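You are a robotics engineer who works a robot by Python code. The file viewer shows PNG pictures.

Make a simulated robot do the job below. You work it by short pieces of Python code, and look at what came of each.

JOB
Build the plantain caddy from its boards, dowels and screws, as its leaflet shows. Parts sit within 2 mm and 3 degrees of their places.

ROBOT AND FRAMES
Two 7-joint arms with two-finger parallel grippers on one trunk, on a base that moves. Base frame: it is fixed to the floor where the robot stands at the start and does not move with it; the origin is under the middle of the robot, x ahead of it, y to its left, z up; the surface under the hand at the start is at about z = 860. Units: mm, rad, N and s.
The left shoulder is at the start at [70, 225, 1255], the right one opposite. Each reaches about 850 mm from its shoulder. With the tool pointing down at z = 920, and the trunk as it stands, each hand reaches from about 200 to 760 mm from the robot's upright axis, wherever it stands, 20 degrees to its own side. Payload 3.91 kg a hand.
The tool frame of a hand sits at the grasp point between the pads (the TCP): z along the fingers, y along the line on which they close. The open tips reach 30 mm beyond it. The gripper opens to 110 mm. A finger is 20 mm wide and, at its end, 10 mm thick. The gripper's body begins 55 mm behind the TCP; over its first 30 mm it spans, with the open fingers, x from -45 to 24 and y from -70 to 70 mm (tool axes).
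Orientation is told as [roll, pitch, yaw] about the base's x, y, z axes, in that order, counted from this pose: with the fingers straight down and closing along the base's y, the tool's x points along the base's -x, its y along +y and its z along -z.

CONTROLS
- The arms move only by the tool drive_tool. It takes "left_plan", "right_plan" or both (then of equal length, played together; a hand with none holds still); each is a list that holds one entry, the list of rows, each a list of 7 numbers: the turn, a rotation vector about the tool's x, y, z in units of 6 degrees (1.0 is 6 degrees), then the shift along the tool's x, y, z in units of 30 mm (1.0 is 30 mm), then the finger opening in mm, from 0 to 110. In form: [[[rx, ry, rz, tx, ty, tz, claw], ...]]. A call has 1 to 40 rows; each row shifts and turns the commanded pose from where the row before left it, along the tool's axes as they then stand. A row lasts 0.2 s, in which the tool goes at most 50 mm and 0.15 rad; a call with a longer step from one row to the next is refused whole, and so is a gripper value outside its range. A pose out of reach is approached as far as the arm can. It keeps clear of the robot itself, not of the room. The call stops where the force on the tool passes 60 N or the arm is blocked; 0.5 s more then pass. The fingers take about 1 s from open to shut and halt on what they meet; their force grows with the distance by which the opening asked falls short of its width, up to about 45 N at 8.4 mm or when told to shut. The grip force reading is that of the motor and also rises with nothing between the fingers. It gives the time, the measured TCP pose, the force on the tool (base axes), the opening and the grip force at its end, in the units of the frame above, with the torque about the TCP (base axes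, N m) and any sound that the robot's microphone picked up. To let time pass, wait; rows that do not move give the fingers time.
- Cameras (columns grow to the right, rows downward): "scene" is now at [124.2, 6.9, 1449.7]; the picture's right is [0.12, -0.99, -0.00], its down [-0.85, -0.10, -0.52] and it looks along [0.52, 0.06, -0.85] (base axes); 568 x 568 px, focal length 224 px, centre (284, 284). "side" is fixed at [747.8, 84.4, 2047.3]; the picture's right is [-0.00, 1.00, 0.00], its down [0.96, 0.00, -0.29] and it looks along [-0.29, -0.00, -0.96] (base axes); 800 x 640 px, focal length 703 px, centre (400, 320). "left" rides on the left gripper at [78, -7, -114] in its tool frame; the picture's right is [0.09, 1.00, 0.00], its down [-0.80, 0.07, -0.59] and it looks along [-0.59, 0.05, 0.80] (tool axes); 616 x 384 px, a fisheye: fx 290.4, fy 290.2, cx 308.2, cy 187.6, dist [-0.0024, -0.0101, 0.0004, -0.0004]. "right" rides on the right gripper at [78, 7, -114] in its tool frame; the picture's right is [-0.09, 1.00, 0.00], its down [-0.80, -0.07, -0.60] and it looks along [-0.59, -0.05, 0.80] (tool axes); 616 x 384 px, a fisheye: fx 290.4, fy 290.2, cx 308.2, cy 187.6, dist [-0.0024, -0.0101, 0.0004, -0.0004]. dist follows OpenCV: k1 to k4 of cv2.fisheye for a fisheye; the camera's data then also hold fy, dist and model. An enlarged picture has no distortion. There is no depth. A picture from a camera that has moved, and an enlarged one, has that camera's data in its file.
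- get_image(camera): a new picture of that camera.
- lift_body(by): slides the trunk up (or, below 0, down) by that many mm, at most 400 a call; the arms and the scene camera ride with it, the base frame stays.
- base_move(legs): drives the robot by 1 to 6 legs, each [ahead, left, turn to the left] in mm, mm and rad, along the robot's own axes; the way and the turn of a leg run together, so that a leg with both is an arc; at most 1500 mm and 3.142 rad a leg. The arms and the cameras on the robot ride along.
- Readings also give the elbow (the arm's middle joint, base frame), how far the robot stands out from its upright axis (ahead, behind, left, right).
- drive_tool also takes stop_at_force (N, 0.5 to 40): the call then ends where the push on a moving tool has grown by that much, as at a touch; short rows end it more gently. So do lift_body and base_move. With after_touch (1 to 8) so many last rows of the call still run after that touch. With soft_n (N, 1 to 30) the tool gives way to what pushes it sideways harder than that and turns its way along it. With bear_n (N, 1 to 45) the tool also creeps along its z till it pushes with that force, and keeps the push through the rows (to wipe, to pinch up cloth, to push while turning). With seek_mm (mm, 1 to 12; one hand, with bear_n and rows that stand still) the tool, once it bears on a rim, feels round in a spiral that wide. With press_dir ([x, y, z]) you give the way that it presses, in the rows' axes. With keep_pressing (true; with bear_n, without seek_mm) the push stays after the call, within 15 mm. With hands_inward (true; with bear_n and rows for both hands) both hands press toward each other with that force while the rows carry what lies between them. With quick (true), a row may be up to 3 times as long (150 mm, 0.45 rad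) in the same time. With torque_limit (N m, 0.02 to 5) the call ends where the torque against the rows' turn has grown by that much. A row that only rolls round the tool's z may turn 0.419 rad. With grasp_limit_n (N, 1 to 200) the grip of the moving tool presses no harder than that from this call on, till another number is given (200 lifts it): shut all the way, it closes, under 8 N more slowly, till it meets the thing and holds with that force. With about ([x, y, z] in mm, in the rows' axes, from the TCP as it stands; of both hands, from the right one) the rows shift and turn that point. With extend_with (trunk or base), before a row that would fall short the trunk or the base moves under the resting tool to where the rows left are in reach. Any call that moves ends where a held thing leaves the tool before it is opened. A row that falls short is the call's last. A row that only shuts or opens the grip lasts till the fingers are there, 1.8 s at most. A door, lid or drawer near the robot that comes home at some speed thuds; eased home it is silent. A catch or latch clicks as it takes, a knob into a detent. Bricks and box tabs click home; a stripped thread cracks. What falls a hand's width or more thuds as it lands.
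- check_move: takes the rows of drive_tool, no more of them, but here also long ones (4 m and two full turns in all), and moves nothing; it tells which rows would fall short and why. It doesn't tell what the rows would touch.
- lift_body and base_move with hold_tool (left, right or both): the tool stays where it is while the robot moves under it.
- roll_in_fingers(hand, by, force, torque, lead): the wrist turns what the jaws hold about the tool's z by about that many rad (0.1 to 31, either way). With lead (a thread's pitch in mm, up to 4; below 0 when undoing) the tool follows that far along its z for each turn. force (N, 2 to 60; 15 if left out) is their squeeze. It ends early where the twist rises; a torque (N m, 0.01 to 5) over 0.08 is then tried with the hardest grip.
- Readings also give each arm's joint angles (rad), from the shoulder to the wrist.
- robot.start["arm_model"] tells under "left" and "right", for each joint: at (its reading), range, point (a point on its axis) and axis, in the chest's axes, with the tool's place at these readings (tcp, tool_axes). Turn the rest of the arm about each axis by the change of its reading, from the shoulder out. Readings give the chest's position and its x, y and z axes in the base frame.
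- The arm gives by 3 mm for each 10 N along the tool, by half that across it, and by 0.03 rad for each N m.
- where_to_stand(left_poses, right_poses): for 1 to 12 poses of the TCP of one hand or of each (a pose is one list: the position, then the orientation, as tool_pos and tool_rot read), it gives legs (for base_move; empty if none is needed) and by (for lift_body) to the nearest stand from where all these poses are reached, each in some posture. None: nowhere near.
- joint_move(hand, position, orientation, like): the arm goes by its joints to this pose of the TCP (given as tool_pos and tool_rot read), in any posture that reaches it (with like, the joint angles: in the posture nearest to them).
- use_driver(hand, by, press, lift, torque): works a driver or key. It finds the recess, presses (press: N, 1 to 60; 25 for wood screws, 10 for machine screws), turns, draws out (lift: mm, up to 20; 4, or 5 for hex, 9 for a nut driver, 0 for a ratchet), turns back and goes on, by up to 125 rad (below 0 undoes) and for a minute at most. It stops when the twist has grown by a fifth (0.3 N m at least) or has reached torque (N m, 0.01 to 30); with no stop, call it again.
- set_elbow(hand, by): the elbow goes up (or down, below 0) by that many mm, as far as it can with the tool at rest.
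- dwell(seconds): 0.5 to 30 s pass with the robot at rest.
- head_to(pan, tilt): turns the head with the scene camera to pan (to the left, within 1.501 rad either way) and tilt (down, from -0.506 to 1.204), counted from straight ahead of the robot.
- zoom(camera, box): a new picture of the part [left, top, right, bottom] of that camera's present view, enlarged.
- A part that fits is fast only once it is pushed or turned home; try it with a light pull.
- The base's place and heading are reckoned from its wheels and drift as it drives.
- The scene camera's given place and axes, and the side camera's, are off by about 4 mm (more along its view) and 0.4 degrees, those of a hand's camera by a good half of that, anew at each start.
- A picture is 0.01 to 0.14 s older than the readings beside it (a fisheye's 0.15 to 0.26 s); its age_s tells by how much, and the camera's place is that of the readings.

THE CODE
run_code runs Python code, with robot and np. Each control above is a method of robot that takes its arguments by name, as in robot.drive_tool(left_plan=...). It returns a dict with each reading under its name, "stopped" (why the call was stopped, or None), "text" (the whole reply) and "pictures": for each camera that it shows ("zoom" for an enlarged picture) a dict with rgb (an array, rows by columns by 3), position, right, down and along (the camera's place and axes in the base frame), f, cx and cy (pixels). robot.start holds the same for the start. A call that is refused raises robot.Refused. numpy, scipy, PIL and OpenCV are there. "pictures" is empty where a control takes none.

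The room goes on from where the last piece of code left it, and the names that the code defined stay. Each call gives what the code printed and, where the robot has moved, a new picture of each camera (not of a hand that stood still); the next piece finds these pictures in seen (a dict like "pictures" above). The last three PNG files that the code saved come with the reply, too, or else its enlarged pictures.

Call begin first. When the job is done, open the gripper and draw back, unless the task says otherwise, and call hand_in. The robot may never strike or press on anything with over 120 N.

Request:
begin()

```text
The code runs in /workdir/runs/start0.
clock: 0.0
left_tool_pos: [499.7, 98.7, 1141.7]
left_tool_rot: [0.002, -0.001, 0.0]
left_force: [-0.2, 0.3, -0.5]
left_moment: [0.01, -0.03, 0.03]
left_gripper_width: 109.9
left_grasp_force: 0.1
left_joint angles: [2.189, 0.4, -1.932, 1.597, -1.461, 0.557, 2.695]
left_elbow: [304.2, 323.6, 1413.8]
right_tool_pos: [410.1, -308.0, 1126.2]
right_tool_rot: [-0.001, 0.002, 0.0]
right_force: [-0.8, 0.0, -0.4]
right_moment: [0.0, 0.02, -0.02]
right_gripper_width: 109.7
right_grasp_force: 0.0
right_joint angles: [-0.293, 2.302, 0.436, 2.08, -1.222, 0.613, 2.466]
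right_elbow: [146.5, -443.1, 1446.8]
trunk travel left (down, up): [-750.0, 190.0]
robot x, y, heading: [-2.5, 0.9, 0.0]
stands out: [549.0, 265.0, 397.0, 525.0]
chest position: [5.7, -1.4, 1254.5]
chest axes: [[1.0, 0.0, -0.0038], [0.0, 1.0, 0.0009], [0.0038, -0.0009, 1.0]]
head pan, tilt: [0.119, 1.019]
at 0 s; pictures: scene, right, left, side
```

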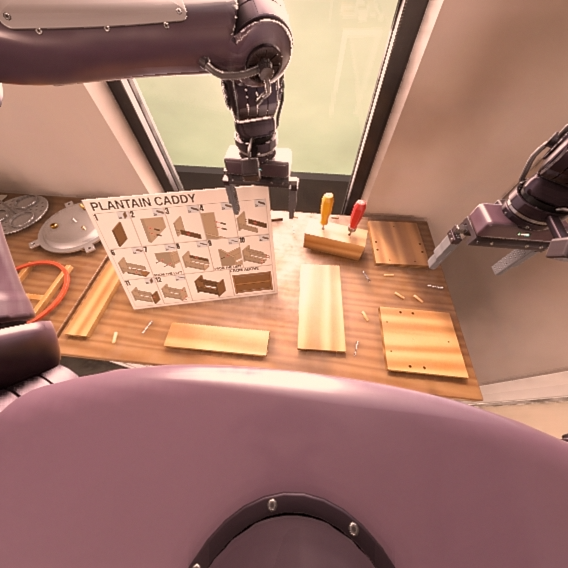

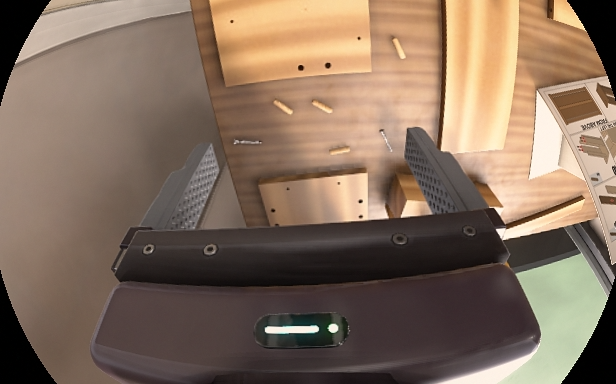

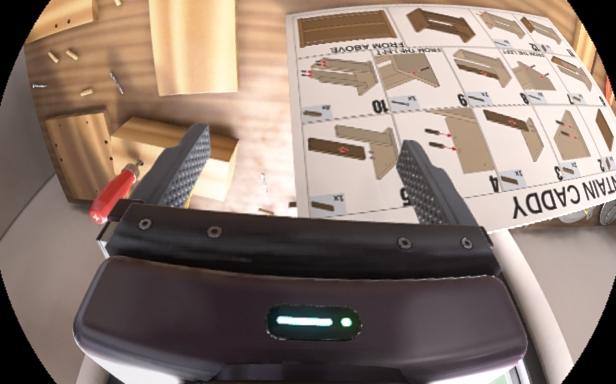

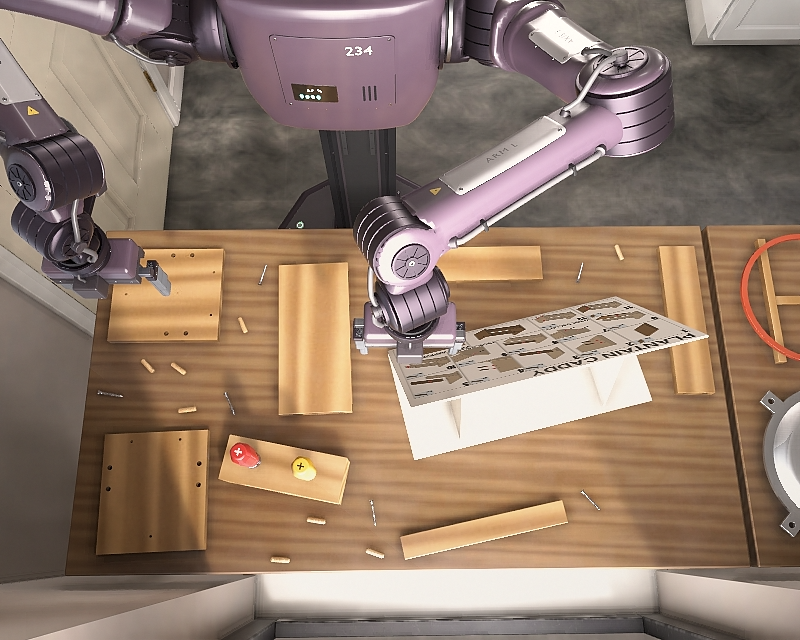

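```python
from PIL import Image
import cv2
print(robot.start.keys())
print(robot.start['arm_model'])
r=robot.zoom(camera='scene', box=[80,170,290,320])
print(r['text'])
z=r['pictures']['zoom']
print({k:v for k,v in z.items() if k!='rgb'}, z['rgb'].shape)
Image.fromarray(z['rgb']).save('leaf.png')
```

```text
dict_keys(['stopped', 'text', 'clock', 'left_tool_pos', 'left_tool_rot', 'left_force', 'left_moment', 'left_gripper_width', 'left_grasp_force', 'left_joint angles', 'left_elbow', 'right_tool_pos', 'right_tool_rot', 'right_force', 'right_moment', 'right_gripper_width', 'right_grasp_force', 'right_joint angles', 'right_elbow', 'trunk travel left (down, up)', 'robot x, y, heading', 'stands out', 'chest position', 'chest axes', 'head pan, tilt', 'pictures', 'arm_model'])
{'left': {'at': [2.18794, 0.39881, -1.9319, 1.5961, -1.46119, 0.55728, 2.69514], 'range': [[-1.15192, 2.96706], [-0.40143, 2.56563], [-2.56563, 2.56563], [0.03491, 2.51327], [-1.46608, 1.46608], [-2.00713, 2.00713], [-3.00197, 3.00197]], 'point': [[65.2, 156.2, 0.3], [65.2, 226.2, 0.2], [132.6, 261.1, 48.5], [300.0, 325.6, 159.5], [452.6, 84.4, 144.9], [488.8, 101.5, 81.4], [489.2, 101.5, 26.4]], 'axis': [[0.0, -1.0, 0.0009], [-0.5818, 0.0007, 0.8133], [-0.7495, -0.3888, -0.5358], [0.4327, 0.3248, -0.841], [-0.762, -0.3668, -0.5337], [-0.4317, 0.902, -0.0037], [-0.0068, 0.0009, 1.0]], 'slides': [False, False, False, False, False, False, False], 'tcp': [490.1, 101.3, -108.6], 'tool_axes': [[-1.0, 0.0001, -0.0068], [0.0002, 1.0, -0.0009], [0.0068, -0.0009, -1.0]]}, 'right': {'at': [-0.29356, 2.30191, 0.4372, 2.08113, -1.22173, 0.61279, 2.46615], 'range': [[-1.15192, 2.96706], [-0.40143, 2.56563], [-2.56563, 2.56563], [0.03491, 2.51327], [-1.46608, 1.46608], [-2.00713, 2.00713], [-3.00197, 3.00197]], 'point':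 [[65.2, -153.8, 0.6], [65.2, -223.8, 0.7], [82.3, -290.8, 58.3], [141.6, -441.3, 193.7], [366.0, -277.7, 126.8], [400.1, -304.7, 65.7], [400.5, -304.8, 10.7]], 'axis': [[0.0, -1.0, 0.0009], [-0.9583, 0.0003, 0.2857], [0.1908, -0.7438, 0.6406], [-0.213, 0.6057, 0.7667], [0.6345, -0.511, 0.5799], [0.6253, 0.7803, 0.0034], [0.0067, -0.0011, -1.0]], 'slides': [False, False, False, False, False, False, False], 'tcp': [401.4, -304.9, -124.3], 'tool_axes': [[-1.0, 0.0001, -0.0067], [0.0001, 1.0, -0.0011], [0.0067, -0.0011, -1.0]]}}
2.70 times; it has an f, cx and cy of its own
{'position': array([ 124.2,    6.9, 1449.7]), 'right': array([ 0.1182, -0.993 , -0.0014]), 'down': array([-0.8478, -0.1002, -0.5208]), 'along': array([ 0.517 ,  0.0627, -0.8537]), 'f': 607.2, 'cx': 551.8, 'cy': 389.5, 'age_s': 0.024} (568, 568, 3)
at 0 s; pictures: leaf.png
```

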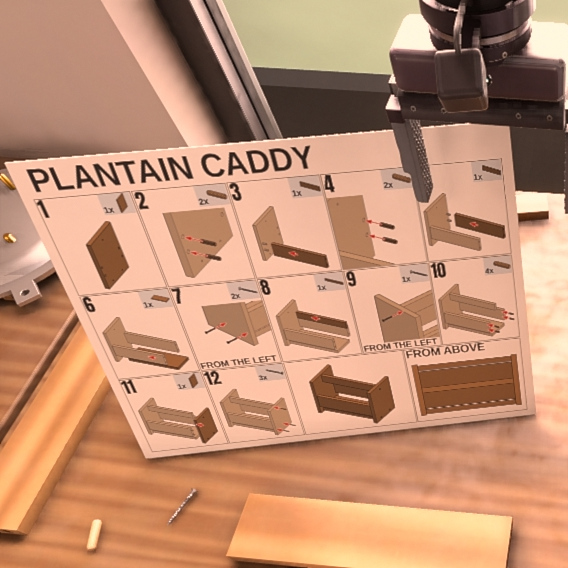

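```python
def zoom(cam, box, name=None):
    r=robot.zoom(camera=cam, box=[float(b) for b in box])
    z=r['pictures']['zoom']
    if name: Image.fromarray(z['rgb']).save(name)
    return z
a=zoom('scene',[88,195,183,290],'a.png')
b=zoom('scene',[145,190,240,285],'b.png')
c=zoom('scene',[190,190,285,285],'c.png')
```

```text
at 0 s; pictures: a.png, b.png, c.png
```

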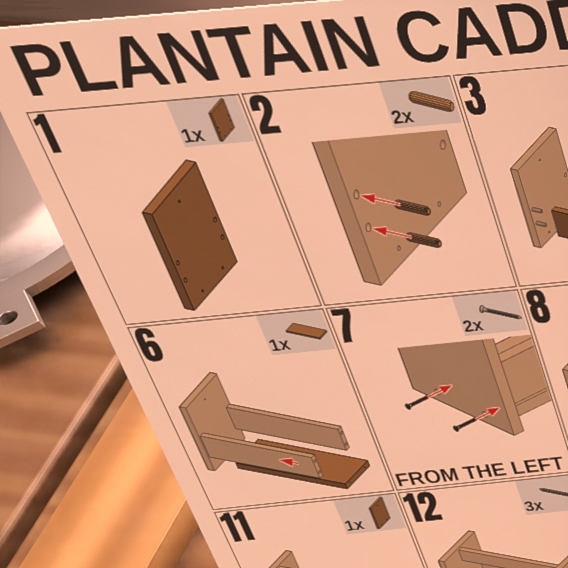

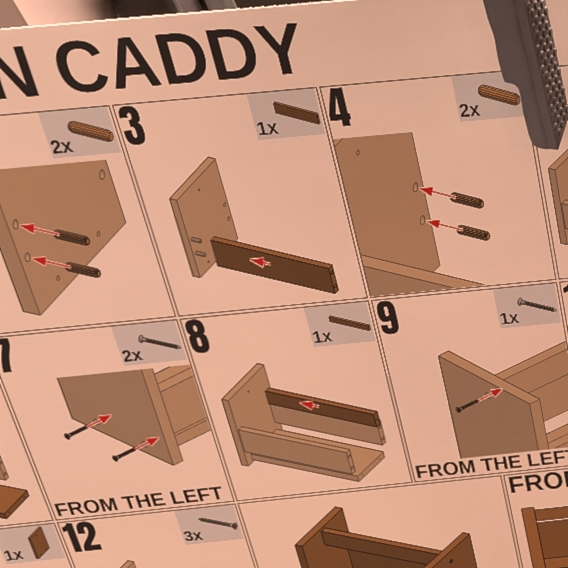

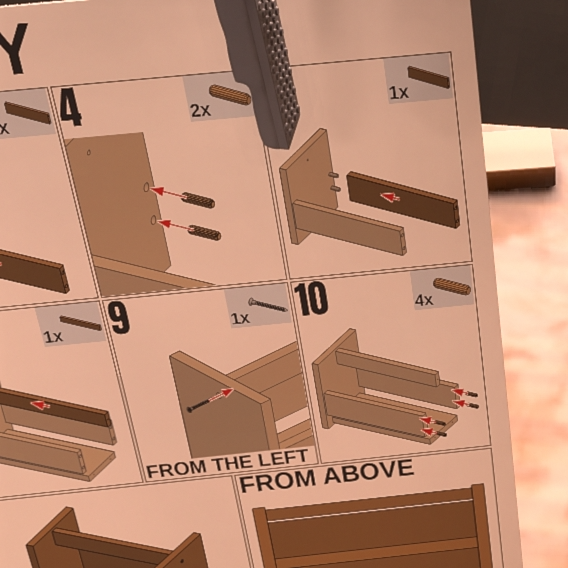

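```python
a=zoom('scene',[115,255,205,315],'a.png')
b=zoom('scene',[185,240,280,305],'b.png')
c=zoom('left',[280,0,616,230],'c.png')
```

```text
at 0 s; pictures: a.png, b.png, c.png
```

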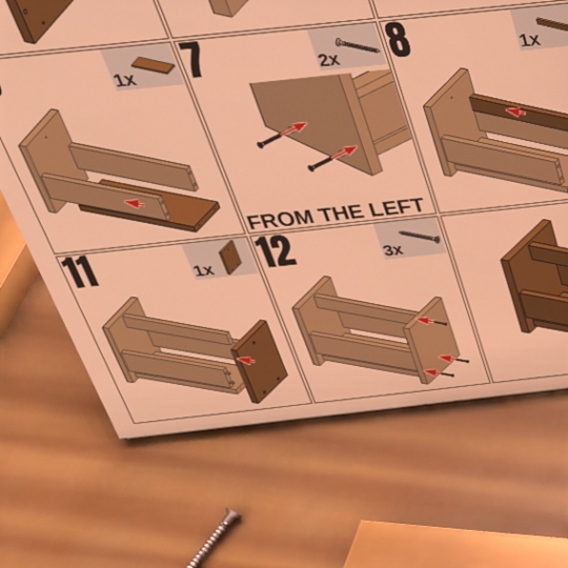

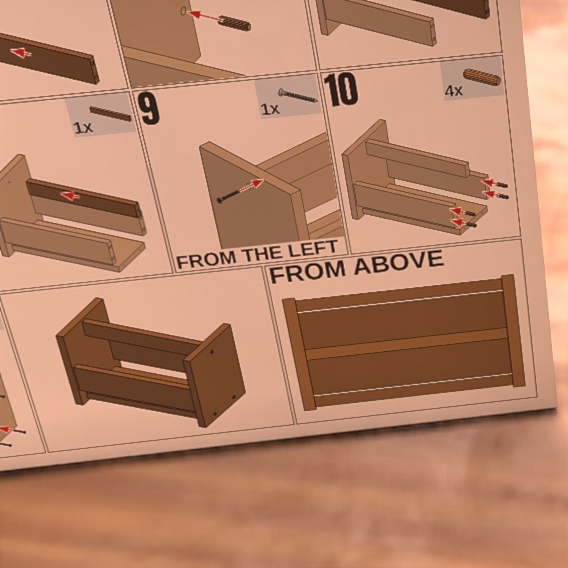

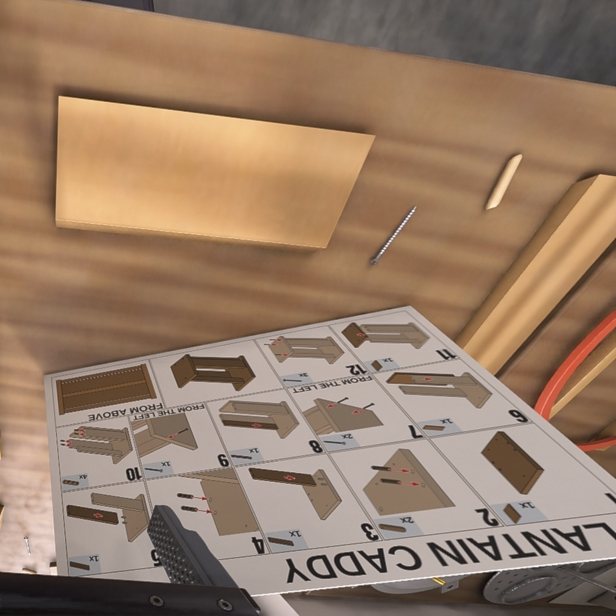

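```python
a=zoom('side',[70,220,370,460],'a.png')
b=zoom('side',[70,380,370,600],'b.png')
c=zoom('side',[340,220,760,600],'c.png')
```

```text
at 0 s; pictures: a.png, b.png, c.png
```

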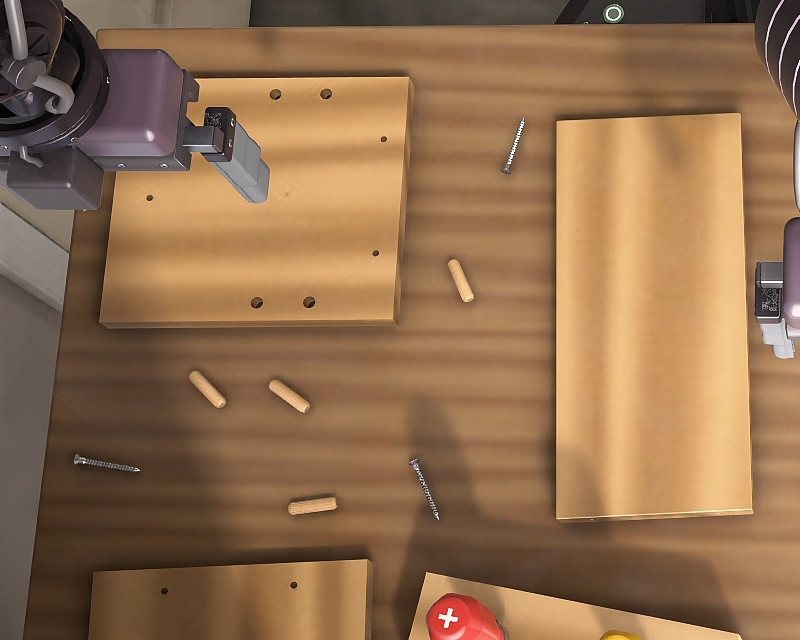

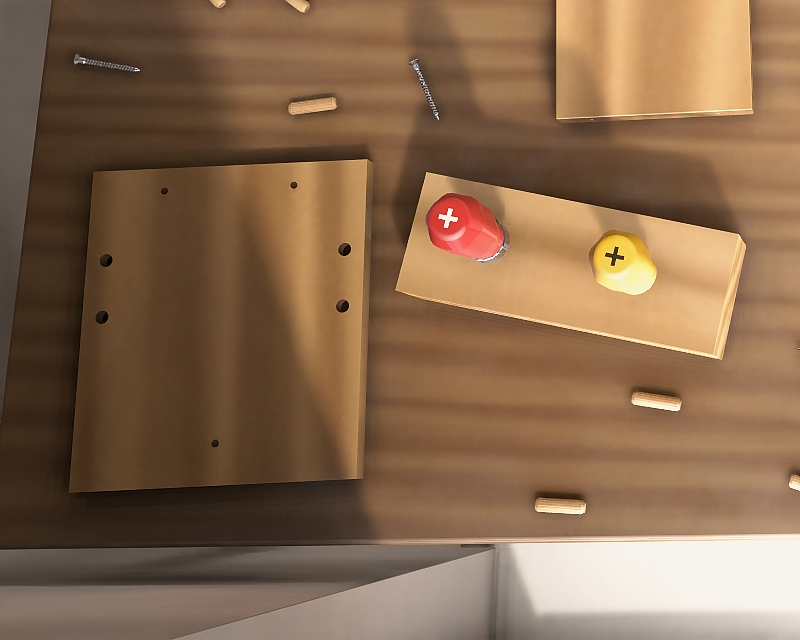

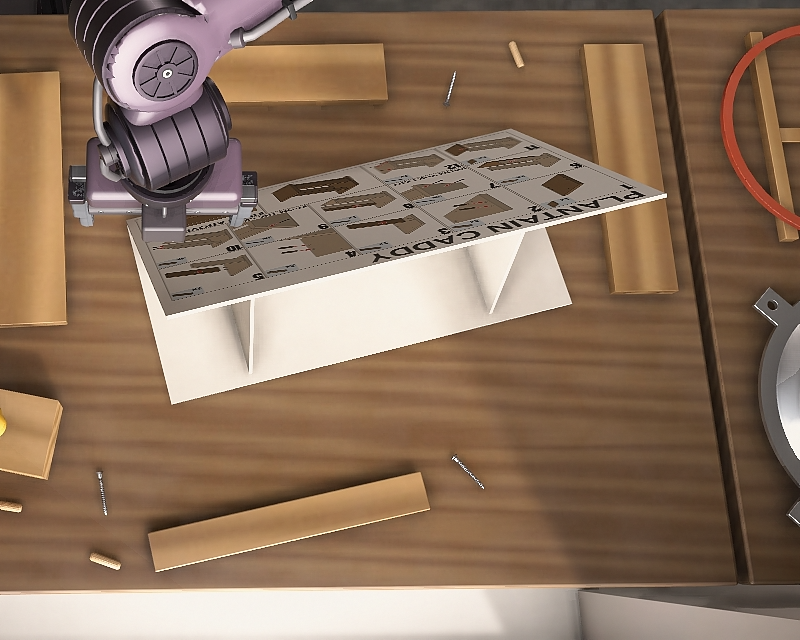

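```python
import time
a=zoom('scene',[295,180,385,270],'a.png')
b=zoom('scene',[350,210,480,390],'b.png')
c=zoom('scene',[50,250,290,380],'c.png')
print([m for m in dir(robot) if not m.startswith('_')])
print({k:{kk:vv for kk,vv in v.items() if kk!='rgb'} for k,v in robot.start['pictures'].items()})
```

```text
['Refused', 'start']
{'scene': {'position': array([ 124.2,    6.9, 1449.7]), 'right': array([ 0.1182, -0.993 , -0.0014]), 'down': array([-0.8478, -0.1002, -0.5208]), 'along': array([ 0.517 ,  0.0627, -0.8537]), 'f': 224.5, 'cx': 284.0, 'cy': 284.0, 'age_s': 0.024}, 'right': {'position': array([ 330.5, -300.7, 1240.9]), 'right': array([8.790e-02, 9.961e-01, 1.000e-04]), 'down': array([ 0.8003, -0.0707,  0.5953]), 'along': array([ 0.593 , -0.0523, -0.8035]), 'f': 290.4, 'cx': 308.2, 'cy': 187.6, 'fy': 290.2, 'dist': array([-0.0024, -0.0101,  0.0004, -0.0004]), 'model': 'fisheye', 'age_s': 0.182}, 'left': {'position': array([ 421.7,   91.3, 1255.4]), 'right': array([-0.0875,  0.9961,  0.0014]), 'down': array([0.8023, 0.0697, 0.5929]), 'along': array([ 0.5905,  0.0531, -0.8054]), 'f': 290.4, 'cx': 308.2, 'cy': 187.6, 'fy': 290.2, 'dist': array([-0.0024, -0.0101,  0.0004, -0.0004]), 'model': 'fisheye', 'age_s': 0.179}, 'side': {'position': array([ 747.8,   84.4, 2047.3]), 'right': array([-0.004,  1.   ,  0.   ]), 'down': array([ 0.9564,  0.0038, -0.2921]), 'along': array([-0.2921, -0.0012, -0.9564]), 'f': 702.6, 'cx': 400.0, 'cy': 320.0, 'age_s': 0.091}}
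at 0 s; pictures: a.png, b.png, c.png
```

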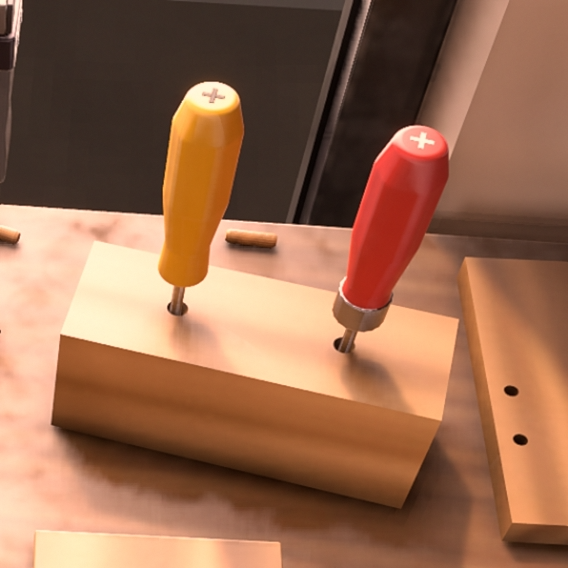

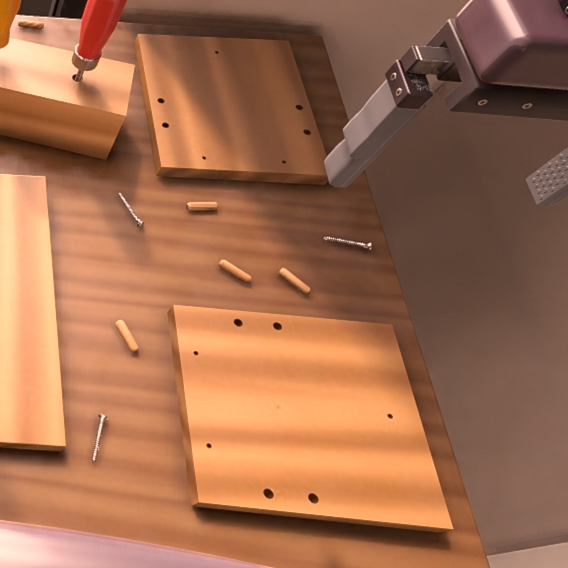

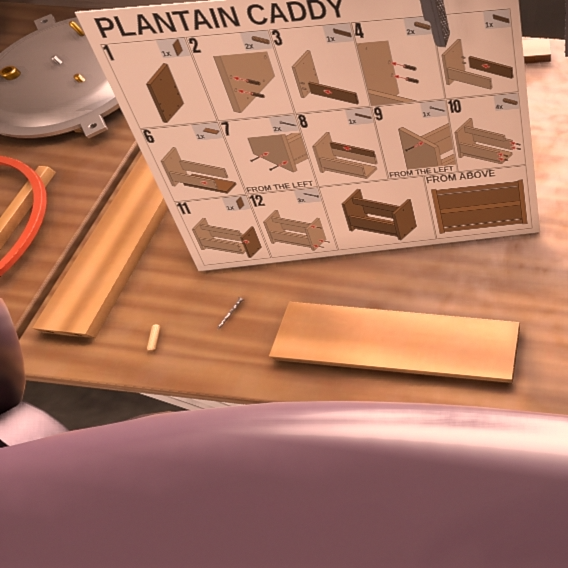

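```python
lib = r'''
import numpy as np, cv2, time, pickle, os
from PIL import Image, ImageDraw
from scipy.spatial.transform import Rotation as Rot
np.set_printoptions(precision=2, suppress=True, linewidth=160)
R0=np.array([[-1.,0,0],[0,1,0],[0,0,-1]])
def A(*a): return np.array(a,float)
def unit(v):
    v=np.array(v,float); return v/np.linalg.norm(v)
def rpy2R(r): return Rot.from_euler('xyz',r).as_matrix()@R0
def R2rpy(R): return Rot.from_matrix(R@R0.T).as_euler('xyz')
def rv(v): return Rot.from_rotvec(np.array(v,float)).as_matrix()
def Rz(d): return rv([0,0,np.radians(d)])
def Ry(d): return rv([0,np.radians(d),0])
def Rx(d): return rv([np.radians(d),0,0])
def down(yaw): return Rz(yaw)@R0
def frame(z,y):
    z=unit(z); y=np.array(y,float); y=unit(y-z*(y@z)); return np.array([np.cross(y,z),y,z]).T
def camR(p):
    M=np.array([p['right'],p['down'],p['along']],float).T
    u,s,vt=np.linalg.svd(M); return u@vt
def ray_c(p,u,v):
    if p.get('model')=='fisheye':
        x=(u-p['cx'])/p['f']; y=(v-p['cy'])/p['fy']; td=np.hypot(x,y); k=p['dist']; t=td
        for _ in range(20): t=td/(1+k[0]*t**2+k[1]*t**4+k[2]*t**6+k[3]*t**8)
        s=np.sin(t)/max(td,1e-9); d=np.array([x*s,y*s,np.cos(t)])
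    else: d=unit([(u-p['cx'])/p['f'],(v-p['cy'])/p['f'],1])
    return d
def ray(p,u,v): return np.array(p['position'],float), camR(p)@ray_c(p,u,v)
def onz(p,u,v,z):
    o,d=ray(p,u,v); return o+d*(z-o[2])/d[2]
def onplane(p,u,v,q,n):
    o,d=ray(p,u,v); return o+d*((np.array(q)-o)@n)/(d@n)
def proj(p,X):
    c=(np.array(X,float)-p['position'])@camR(p)
    if p.get('model')=='fisheye':
        r=np.hypot(c[...,0],c[...,1]); t=np.arctan2(r,c[...,2]); k=p['dist']
        td=t*(1+k[0]*t**2+k[1]*t**4+k[2]*t**6+k[3]*t**8); s=td/np.maximum(r,1e-9)
        return np.stack([p['cx']+p['f']*c[...,0]*s,p['cy']+p['fy']*c[...,1]*s],-1)
    return np.stack([p['cx']+p['f']*c[...,0]/c[...,2],p['cy']+p['f']*c[...,1]/c[...,2]],-1)
def tri(obs):
    M=np.zeros((3,3)); b=np.zeros(3); rs=[]
    for p,u,v in obs:
        o,d=ray(p,u,v); Q=np.eye(3)-np.outer(d,d); M+=Q; b+=Q@o; rs.append((o,Q))
    X=np.linalg.solve(M,b); return X,np.array([np.linalg.norm(Q@(X-o)) for o,Q in rs])
'''
open('lib1.py','w').write(lib); exec(lib)
s=robot.start['pictures']['side']
def P(n,pts,z,p=s):
    X=np.array([onz(p,u,v,z) for u,v in pts]); print(n); print(X); 
    if len(X)>1: print('  d',np.linalg.norm(X-np.roll(X,1,0),axis=1))
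    return X
za=zoom('side',[70,220,370,460]); zb=zoom('side',[70,380,370,600]); zc=zoom('side',[340,220,760,600])
P('A corners',[(409,76),(394,320),(99,323)],876,za)
P('A holes',[(275.5,94),(326,93.5),(384,139),(375.5,253),(309,302),(257,302.5),(150,198)],876,za)
P('bottom',[(557,121),(741,113),(752,510),(557,516)],876,za)
P('B corners',[(93,171),(367,159),(358,478),(69,491)],876,zb)
P('B holes',[(164.5,191),(293.5,185),(344.5,249),(342.5,306),(215,443),(101.5,317),(106,260)],876,zb)
P('rail2',[(584,44),(645,43),(678,290),(613,293)],876,zc)
P('handle',[(149,533),(421,472),(429,509),(156,570)],876,zc)
P('dowel',[(535,505),(586,507)],864,zb)
P('screw',[(74,61),(140,70)],862,zb)
P('table',[(108,231),(703,227),(752,567),(66,573)],860)
```

```text
A corners
[[ 256.81 -235.36  876.  ]
 [ 427.44 -231.87  876.  ]
 [ 430.22 -422.8   876.  ]]
  d [255.35 170.67 190.95]
A holes
[[ 270.23 -324.15  876.  ]
 [ 269.73 -290.21  876.  ]
 [ 302.25 -248.53  876.  ]
 [ 382.   -247.62  876.  ]
 [ 415.54 -288.08  876.  ]
 [ 416.01 -321.85  876.  ]
 [ 344.5  -399.85  876.  ]]
  d [106.06  33.94  52.86  79.76  52.56  33.77 105.82]
bottom
[[ 288.92 -133.74  876.  ]
 [ 282.69  -10.68  876.  ]
 [ 550.34    3.11  876.  ]
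 [ 554.62 -119.3   876.  ]]
  d [266.09 123.22 268.01 122.48]
B corners
[[ 590.19 -406.41  876.  ]
 [ 582.05 -236.38  876.  ]
 [ 771.27 -225.84  876.  ]
 [ 779.29 -396.69  876.  ]]
  d [189.35 170.22 189.52 171.03]
B holes
[[ 602.37 -360.45  876.  ]
 [ 598.35 -280.71  876.  ]
 [ 637.36 -245.59  876.  ]
 [ 671.58 -243.81  876.  ]
 [ 751.73 -312.99  876.  ]
 [ 678.7  -390.01  876.  ]
 [ 644.59 -391.52  876.  ]]
  d [ 52.42  79.84  52.49  34.26 105.88 106.14  34.14]
rail2
[[249.12 549.26 876.  ]
 [247.7  614.62 876.  ]
 [515.53 615.91 876.  ]
 [518.85 550.34 876.  ]]
  d [269.73  65.38 267.83  65.65]
handle
[[750.69  85.9  876.  ]
 [693.7  346.76 876.  ]
 [727.81 352.2  876.  ]
 [783.82  92.59 876.  ]]
  d [ 33.8  267.01  34.54 265.59]
dowel
[[ 786.44 -121.83  864.  ]
 [ 787.45  -91.27  864.  ]]
  d [30.58 30.58]
screw
[[ 518.12 -433.36  862.  ]
 [ 523.79 -390.34  862.  ]]
  d [43.39 43.39]
table
[[ 216.28 -454.46  860.  ]
 [ 203.91  640.14  860.  ]
 [ 795.02  646.22  860.  ]
 [ 808.41 -447.07  860.  ]]
  d [ 592.18 1094.67  591.15 1093.37]
at 0 s; pictures: 015_zoom.png, 016_zoom.png, 017_zoom.png
```

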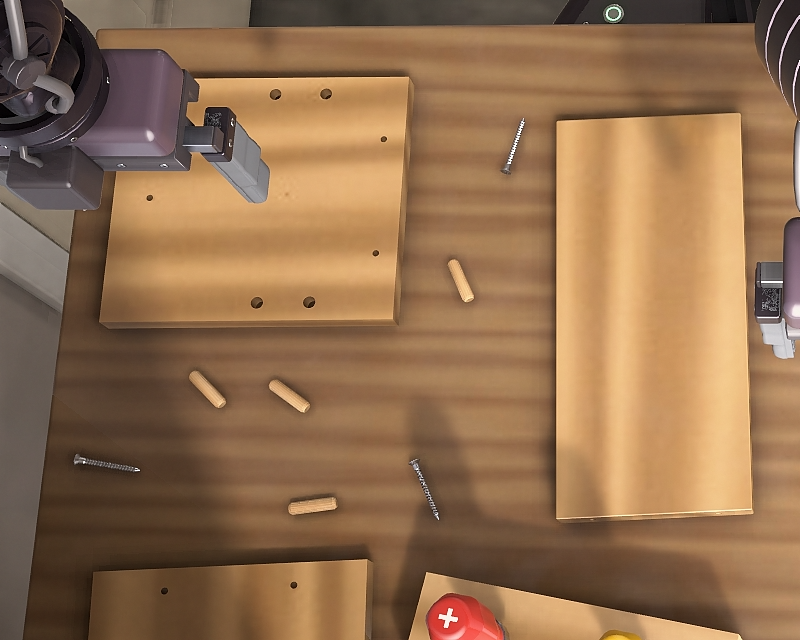

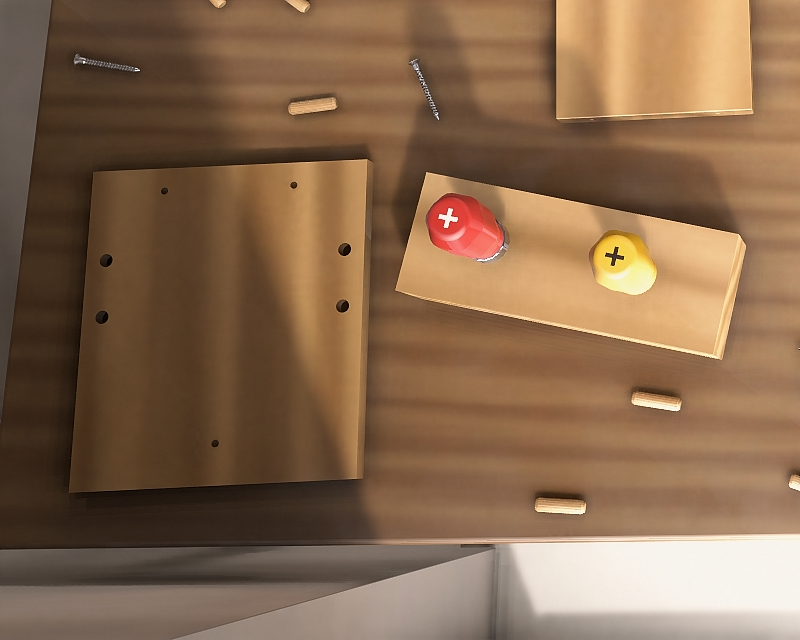

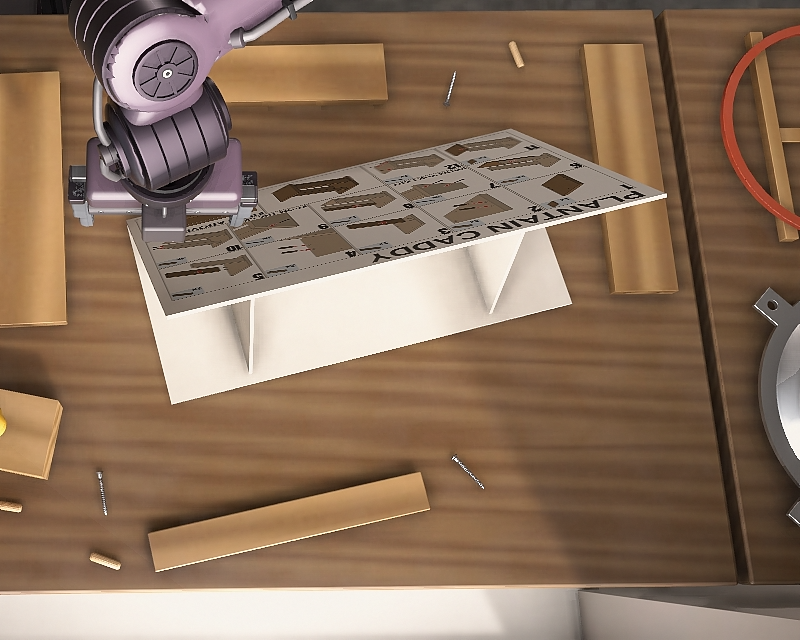

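```python
ims=[]; look={}
for pan,tilt in [(-1.4,0.6),(-0.7,0.5),(0.7,0.5),(1.4,0.6)]:
    r=robot.head_to(pan=pan,tilt=tilt)
    p=robot.get_image(camera='scene')['pictures']['scene']; look[pan]=p; ims.append(p['rgb'])
Image.fromarray(np.vstack([np.hstack(ims[:2]),np.hstack(ims[2:])])).save('a.png')
r=robot.head_to(pan=0.0,tilt=0.9)
print(r['text']); print(r['pictures'].keys())
```

```text
clock: 8.8
left_tool_pos: [499.5, 98.7, 1141.5]
left_tool_rot: [0.002, 0.0, 0.0]
left_force: [0.0, -0.4, -0.9]
left_moment: [0.05, 0.02, 0.0]
left_gripper_width: 109.9
left_grasp_force: 0.1
left_joint angles: [2.187, 0.398, -1.932, 1.595, -1.463, 0.557, 2.695]
left_elbow: [302.9, 322.4, 1410.8]
right_tool_pos: [410.4, -308.1, 1126.3]
right_tool_rot: [0.001, 0.002, 0.0]
right_force: [0.1, 0.3, 0.5]
right_moment: [0.01, 0.02, -0.01]
right_gripper_width: 109.7
right_grasp_force: 0.1
right_joint angles: [-0.295, 2.302, 0.436, 2.079, -1.222, 0.614, 2.464]
right_elbow: [146.5, -443.1, 1446.8]
trunk travel left (down, up): [-750.0, 190.0]
robot x, y, heading: [-2.5, 0.9, 0.0]
stands out: [549.0, 265.0, 397.0, 525.0]
chest position: [5.7, -1.4, 1254.5]
chest axes: [[1.0, 0.0, -0.0039], [0.0, 1.0, 0.0009], [0.0039, -0.0009, 1.0]]
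head pan, tilt: [0.0, 0.902]
dict_keys([])
at 9 s; pictures: scene, side, a.png
```

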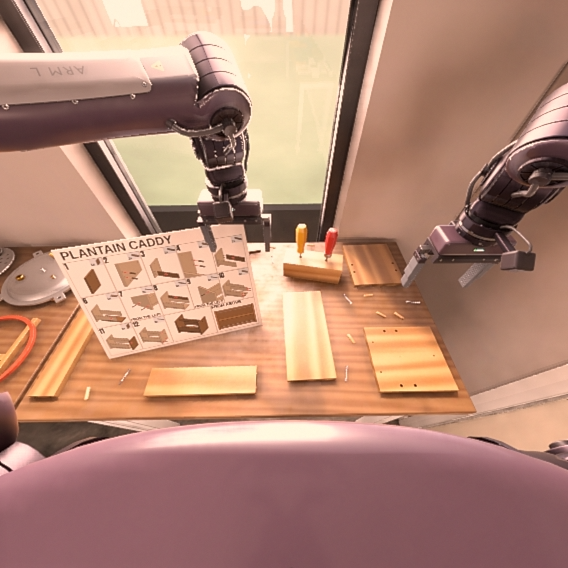

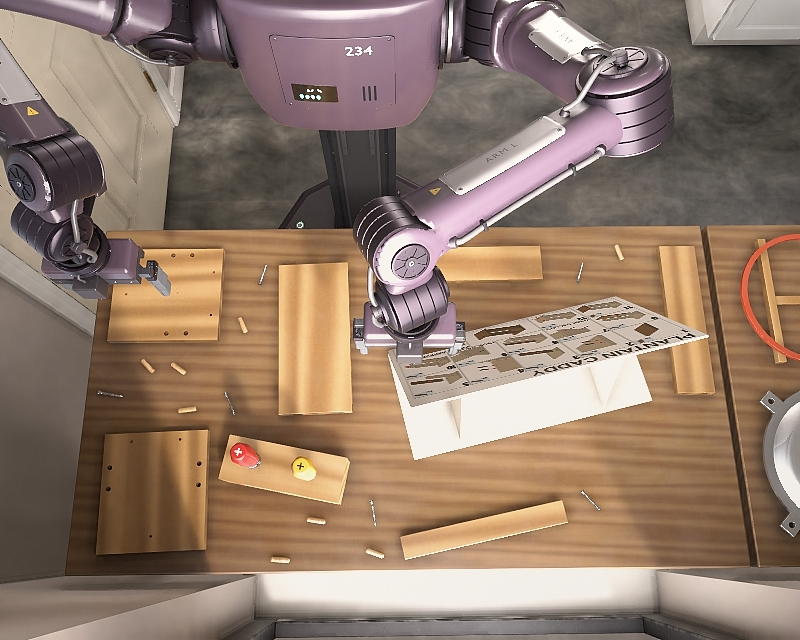

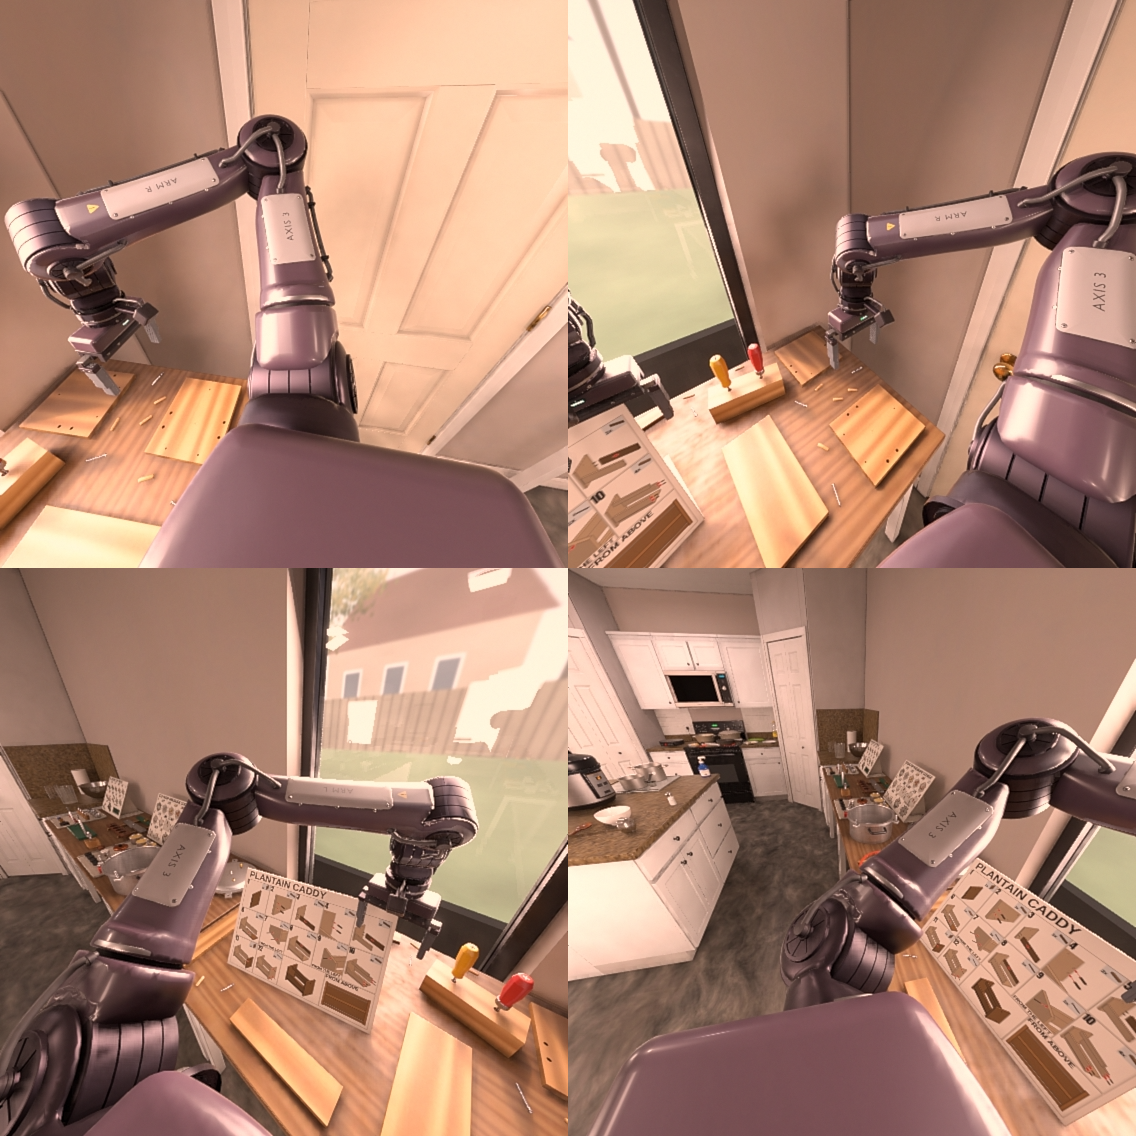

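```python
_=P('wall floor',[(163,228),(174,126),(183,66)],0)
_=P('wall floor scene',[(443-0,455),(415,452)],0,look[-1.4])
_=P('island',[(690,42),(798,44)],0)
_=P('base',[(280,228),(328,180),(400,176),(425,195)],250)
print('leaflet')
sc=robot.start['pictures']['scene']
for a,b in [((709,336),(82,199.5)),((411,406),(270.5,185)),((616,296),(134,308.5)),((388,352),(277.5,293))]:
    print(tri([(s,*a),(sc,*b)]))
print('drivers'); 
zs=zoom('scene',[270,200,370,300],'a.png')
zd=zoom('side',[210,410,360,530],'b.png')
print(tri([(s,65,573),(sc,428,217)]), tri([(s,108,231),(sc,483,400)]))
```

```text
wall floor
[[-179.77 -671.52    0.  ]
 [-549.42 -672.81    0.  ]
 [-784.11 -664.97    0.  ]]
  d [604.37 369.65 234.82]
wall floor scene
[[-718.81 -721.79    0.  ]
 [-569.91 -709.92    0.  ]]
  d [149.37 149.37]
island
[[-888.82 1082.84    0.  ]
 [-882.07 1455.78    0.  ]]
  d [373. 373.]
base
[[ -67.8  -253.23  250.  ]
 [-217.21 -124.55  250.  ]
 [-230.73   80.46  250.  ]
 [-171.07  151.41  250.  ]]
  d [417.61 197.19 205.45  92.7 ]
leaflet
(array([ 487.64,  504.13, 1122.76]), array([1.56, 1.56]))
(array([ 585.23,   96.09, 1124.05]), array([2.24, 2.24]))
(array([343.54, 463.56, 870.98]), array([1.46, 1.46]))
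(array([444.76,  63.83, 865.52]), array([1.5, 1.5]))
drivers
(array([ 807.62, -435.12,  885.17]), array([2.12, 2.12])) (array([ 219.26, -450.42,  862.65]), array([2.86, 2.86]))
at 9 s; pictures: a.png, b.png
```

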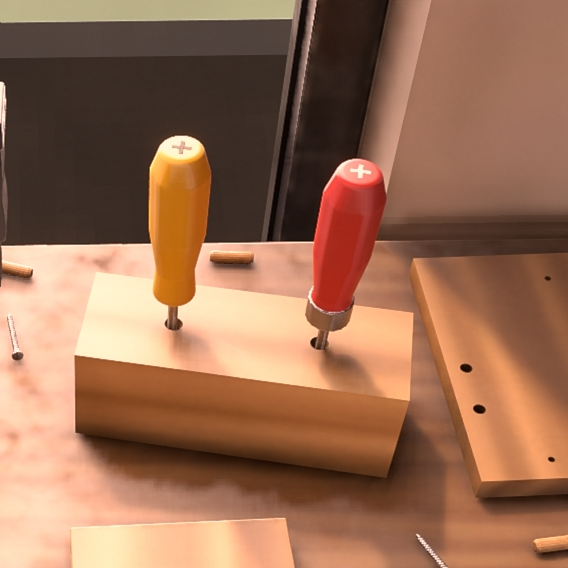

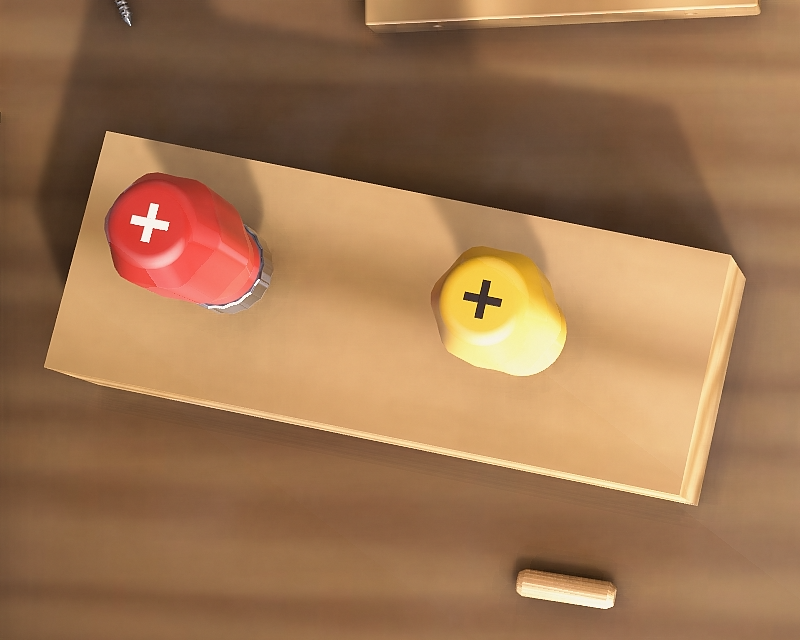

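```python
lib2 = r'''
last={}
def upd(r):
    last.update({k:v for k,v in r.items() if k!='pictures'}); return r
def pose(h): return np.array(last[h+'_tool_pos'],float), rpy2R(last[h+'_tool_rot'])
def ang(Ra,Rb): return np.linalg.norm(Rot.from_matrix(Ra.T@Rb).as_rotvec())
def st(h):
    p,R=pose(h)
    print(h,'p',p,'z',np.round(R[:,2],3).tolist(),'y',np.round(R[:,1],3).tolist(),'F',last[h+'_force'],'M',last[h+'_moment'],'w',last[h+'_gripper_width'],'g',last[h+'_grasp_force'],'| q',np.round(last[h+'_joint angles'],2).tolist(),'el',np.round(last[h+'_elbow']).tolist(), '| STOP '+str(last['stopped']) if last.get('stopped') else '')
def extra(r):
    keys=('clock','left_','right_','trunk travel','robot x','stands out','chest','head pan')
    t=[l for l in r['text'].split('\n') if not l.startswith(keys) and l.strip()]
    if t: print('  >>',' / '.join(t))
def interp(p0,Ra,p1,Rb,step=35,astep=0.12,n=None,ease=True,pivot=None):
    w=Rot.from_matrix(Ra.T@Rb).as_rotvec(); a=np.linalg.norm(w); d=np.linalg.norm(p1-p0)
    if pivot is not None: d+=a*np.linalg.norm(pivot)
    if n is None:
        n=max(1,int(np.ceil(max(d/step,a/astep)-1e-6)))
        if ease and n>=3:
            v=np.array([.4,.8]+[1]*(n-2)+[.6,.25]); s=np.cumsum(v)/v.sum()
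        else: s=np.arange(1,n+1)/n
    else: s=np.arange(1,n+1)/n
    out=[]
    for t in s:
        R=Ra@rv(w*t)
        if pivot is None: p=p0+(p1-p0)*t
        else: p=(p0+Ra@pivot)*(1-t)+(p1+Rb@pivot)*t-R@pivot
        out.append((p,R))
    return out
def to_rows(p0,Ra,path,claw):
    rows=[]
    for p,R in path:
        w=Rot.from_matrix(Ra.T@R).as_rotvec(); t=Ra.T@(p-p0)
        rows.append([float(x) for x in list(w/np.radians(6))+list(t/30)+[claw]]); p0,Ra=p,R
    return rows
claw={'left':110.,'right':110.}
def drive(h,rows,**kw):
    r=robot.drive_tool(**{h+'_plan':[rows]},**kw); upd(r); extra(r); claw[h]=rows[-1][6]; return r
def zoom(cam, box, name=None):
    z=robot.zoom(camera=cam, box=[float(b) for b in box])['pictures']['zoom']
    if name: Image.fromarray(z['rgb']).save(name)
    return z
def snap(cam): return robot.get_image(camera=cam)['pictures'][cam]
def quiet(): Image.new('RGB',(8,8)).save('q.png')
AM=robot.start['arm_model']
def fk(h,q,full=False):
    m=AM[h]; R=np.eye(3); t=np.zeros(3); pts=[]; axs=[]
    for i in range(7):
        a=unit(m['axis'][i]); p=np.array(m['point'][i]); pts.append(R@p+t); axs.append(R@a)
        Ri=rv(a*(q[i]-m['at'][i])); t=t+R@(p-Ri@p); R=R@Ri
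    P=R@np.array(m['tcp'])+t; Rt=R@np.array(m['tool_axes']).T
    return (P,Rt,np.array(pts),np.array(axs)) if full else (P,Rt)
'''
open('lib2.py','w').write(lib2); exec(lib2)
upd(robot.dwell(seconds=0.5))
st('left')
p,R=pose('left')
rows=to_rows(p,R,interp(p,R,p+A(-60,0,100),R),110)
r=drive('left',rows); st('left'); print(r['text']); print(r['pictures'].keys())
r=drive('left',[[0,0,0,0,0,0,110]]*2); st('left')
r=drive('left',[[0,0,0,0,0,0,110]]*2); st('left')
print(fk('left',np.zeros(7),True)); print(fk('right',np.zeros(7),True))
```

```text
left p [ 499.5   98.7 1141.5] z [0.0, 0.002, -1.0] y [0.0, 1.0, 0.002] F [-0.5, 0.2, 0.1] M [0.01, 0.01, -0.01] w 109.9 g 0.0 | q [2.19, 0.4, -1.93, 1.6, -1.46, 0.56, 2.7] el [303.0, 322.0, 1411.0] 
  >> left joints allow a turn about the tool's z of: [6.109, -0.175]
left p [ 436.1  101.  1241.8] z [0.001, 0.002, -1.0] y [0.001, 1.0, 0.002] F [-0.1, 0.8, 0.2] M [-0.03, 0.0, 0.01] w 109.9 g 0.1 | q [2.65, 0.36, -2.14, 1.75, -1.33, 0.94, 2.78] el [217.0, 316.0, 1504.0] 
clock: 11.7
left_tool_pos: [436.1, 101.0, 1241.8]
left_tool_rot: [0.002, -0.001, -0.001]
left_force: [-0.1, 0.8, 0.2]
left_moment: [-0.03, 0.0, 0.01]
left_gripper_width: 109.9
left_grasp_force: 0.1
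left_joint angles: [2.646, 0.363, -2.136, 1.752, -1.33, 0.942, 2.78]
left_elbow: [216.6, 316.1, 1503.7]
right_tool_pos: [410.2, -308.1, 1126.5]
right_tool_rot: [0.001, 0.002, 0.0]
right_force: [0.3, 0.8, 0.1]
right_moment: [0.02, -0.01, 0.01]
right_gripper_width: 109.7
right_grasp_force: 0.0
right_joint angles: [-0.297, 2.304, 0.438, 2.077, -1.22, 0.614, 2.464]
right_elbow: [151.3, -442.4, 1447.1]
left joints allow a turn about the tool's z of: [6.109, -0.175]
trunk travel left (down, up): [-750.0, 190.0]
robot x, y, heading: [-2.5, 0.9, 0.0]
stands out: [487.0, 265.0, 387.0, 525.0]
chest position: [4.4, -0.1, 1255.1]
chest axes: [[1.0, 0.0, -0.0032], [0.0, 1.0, 0.0009], [0.0032, -0.0009, 1.0]]
head pan, tilt: [0.0, 0.902]
dict_keys([])
  >> left joints allow a turn about the tool's z of: [6.109, -0.175]
left p [ 436.6  101.1 1241.4] z [0.0, 0.002, -1.0] y [0.0, 1.0, 0.002] F [0.4, -0.6, 0.1] M [-0.01, 0.01, 0.01] w 109.9 g 0.1 | q [2.65, 0.36, -2.14, 1.75, -1.33, 0.94, 2.78] el [217.0, 316.0, 1504.0] 
  >> left joints allow a turn about the tool's z of: [6.109, -0.175]
left p [ 436.5  101.1 1241.4] z [0.0, 0.002, -1.0] y [0.0, 1.0, 0.002] F [-0.3, -0.7, 0.5] M [0.02, 0.0, 0.02] w 109.9 g 0.0 | q [2.65, 0.36, -2.14, 1.75, -1.33, 0.94, 2.78] el [217.0, 316.0, 1504.0] 
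(array([  68.39,  225.17, -849.88]), array([[-1.,  0.,  0.],
       [-0.,  1., -0.],
       [-0., -0., -1.]]), array([[  65.2 ,  156.2 ,    0.3 ],
       [  65.17,  226.2 ,    0.26],
       [  65.61,  226.03,  -89.71],
       [  86.31,  225.81, -299.65],
       [  67.4 ,  225.58, -584.81],
       [  67.73,  225.47, -659.88],
       [  67.89,  225.38, -714.88]]), array([[ 0., -1.,  0.],
       [ 1., -0.,  0.],
       [-0.,  0.,  1.],
       [ 0., -1.,  0.],
       [ 1.,  0.,  0.],
       [ 0., -1.,  0.],
       [-0.,  0.,  1.]]))
(array([  68.39, -224.57, -849.24]), array([[-1., -0.,  0.],
       [-0.,  1., -0.],
       [-0., -0., -1.]]), array([[  65.2 , -153.8 ,    0.6 ],
       [  65.19, -223.8 ,    0.7 ],
       [  65.48, -223.8 ,  -89.3 ],
       [  86.37, -224.03, -299.21],
       [  67.46, -224.32, -584.23],
       [  67.74, -224.44, -659.23],
       [  67.9 , -224.48, -714.23]]), array([[ 0., -1.,  0.],
       [-1.,  0., -0.],
       [ 0., -0., -1.],
       [ 0., -1.,  0.],
       [-1.,  0., -0.],
       [-0., -1.,  0.],
       [ 0., -0., -1.]]))
at 13 s; pictures: scene, left, side
```

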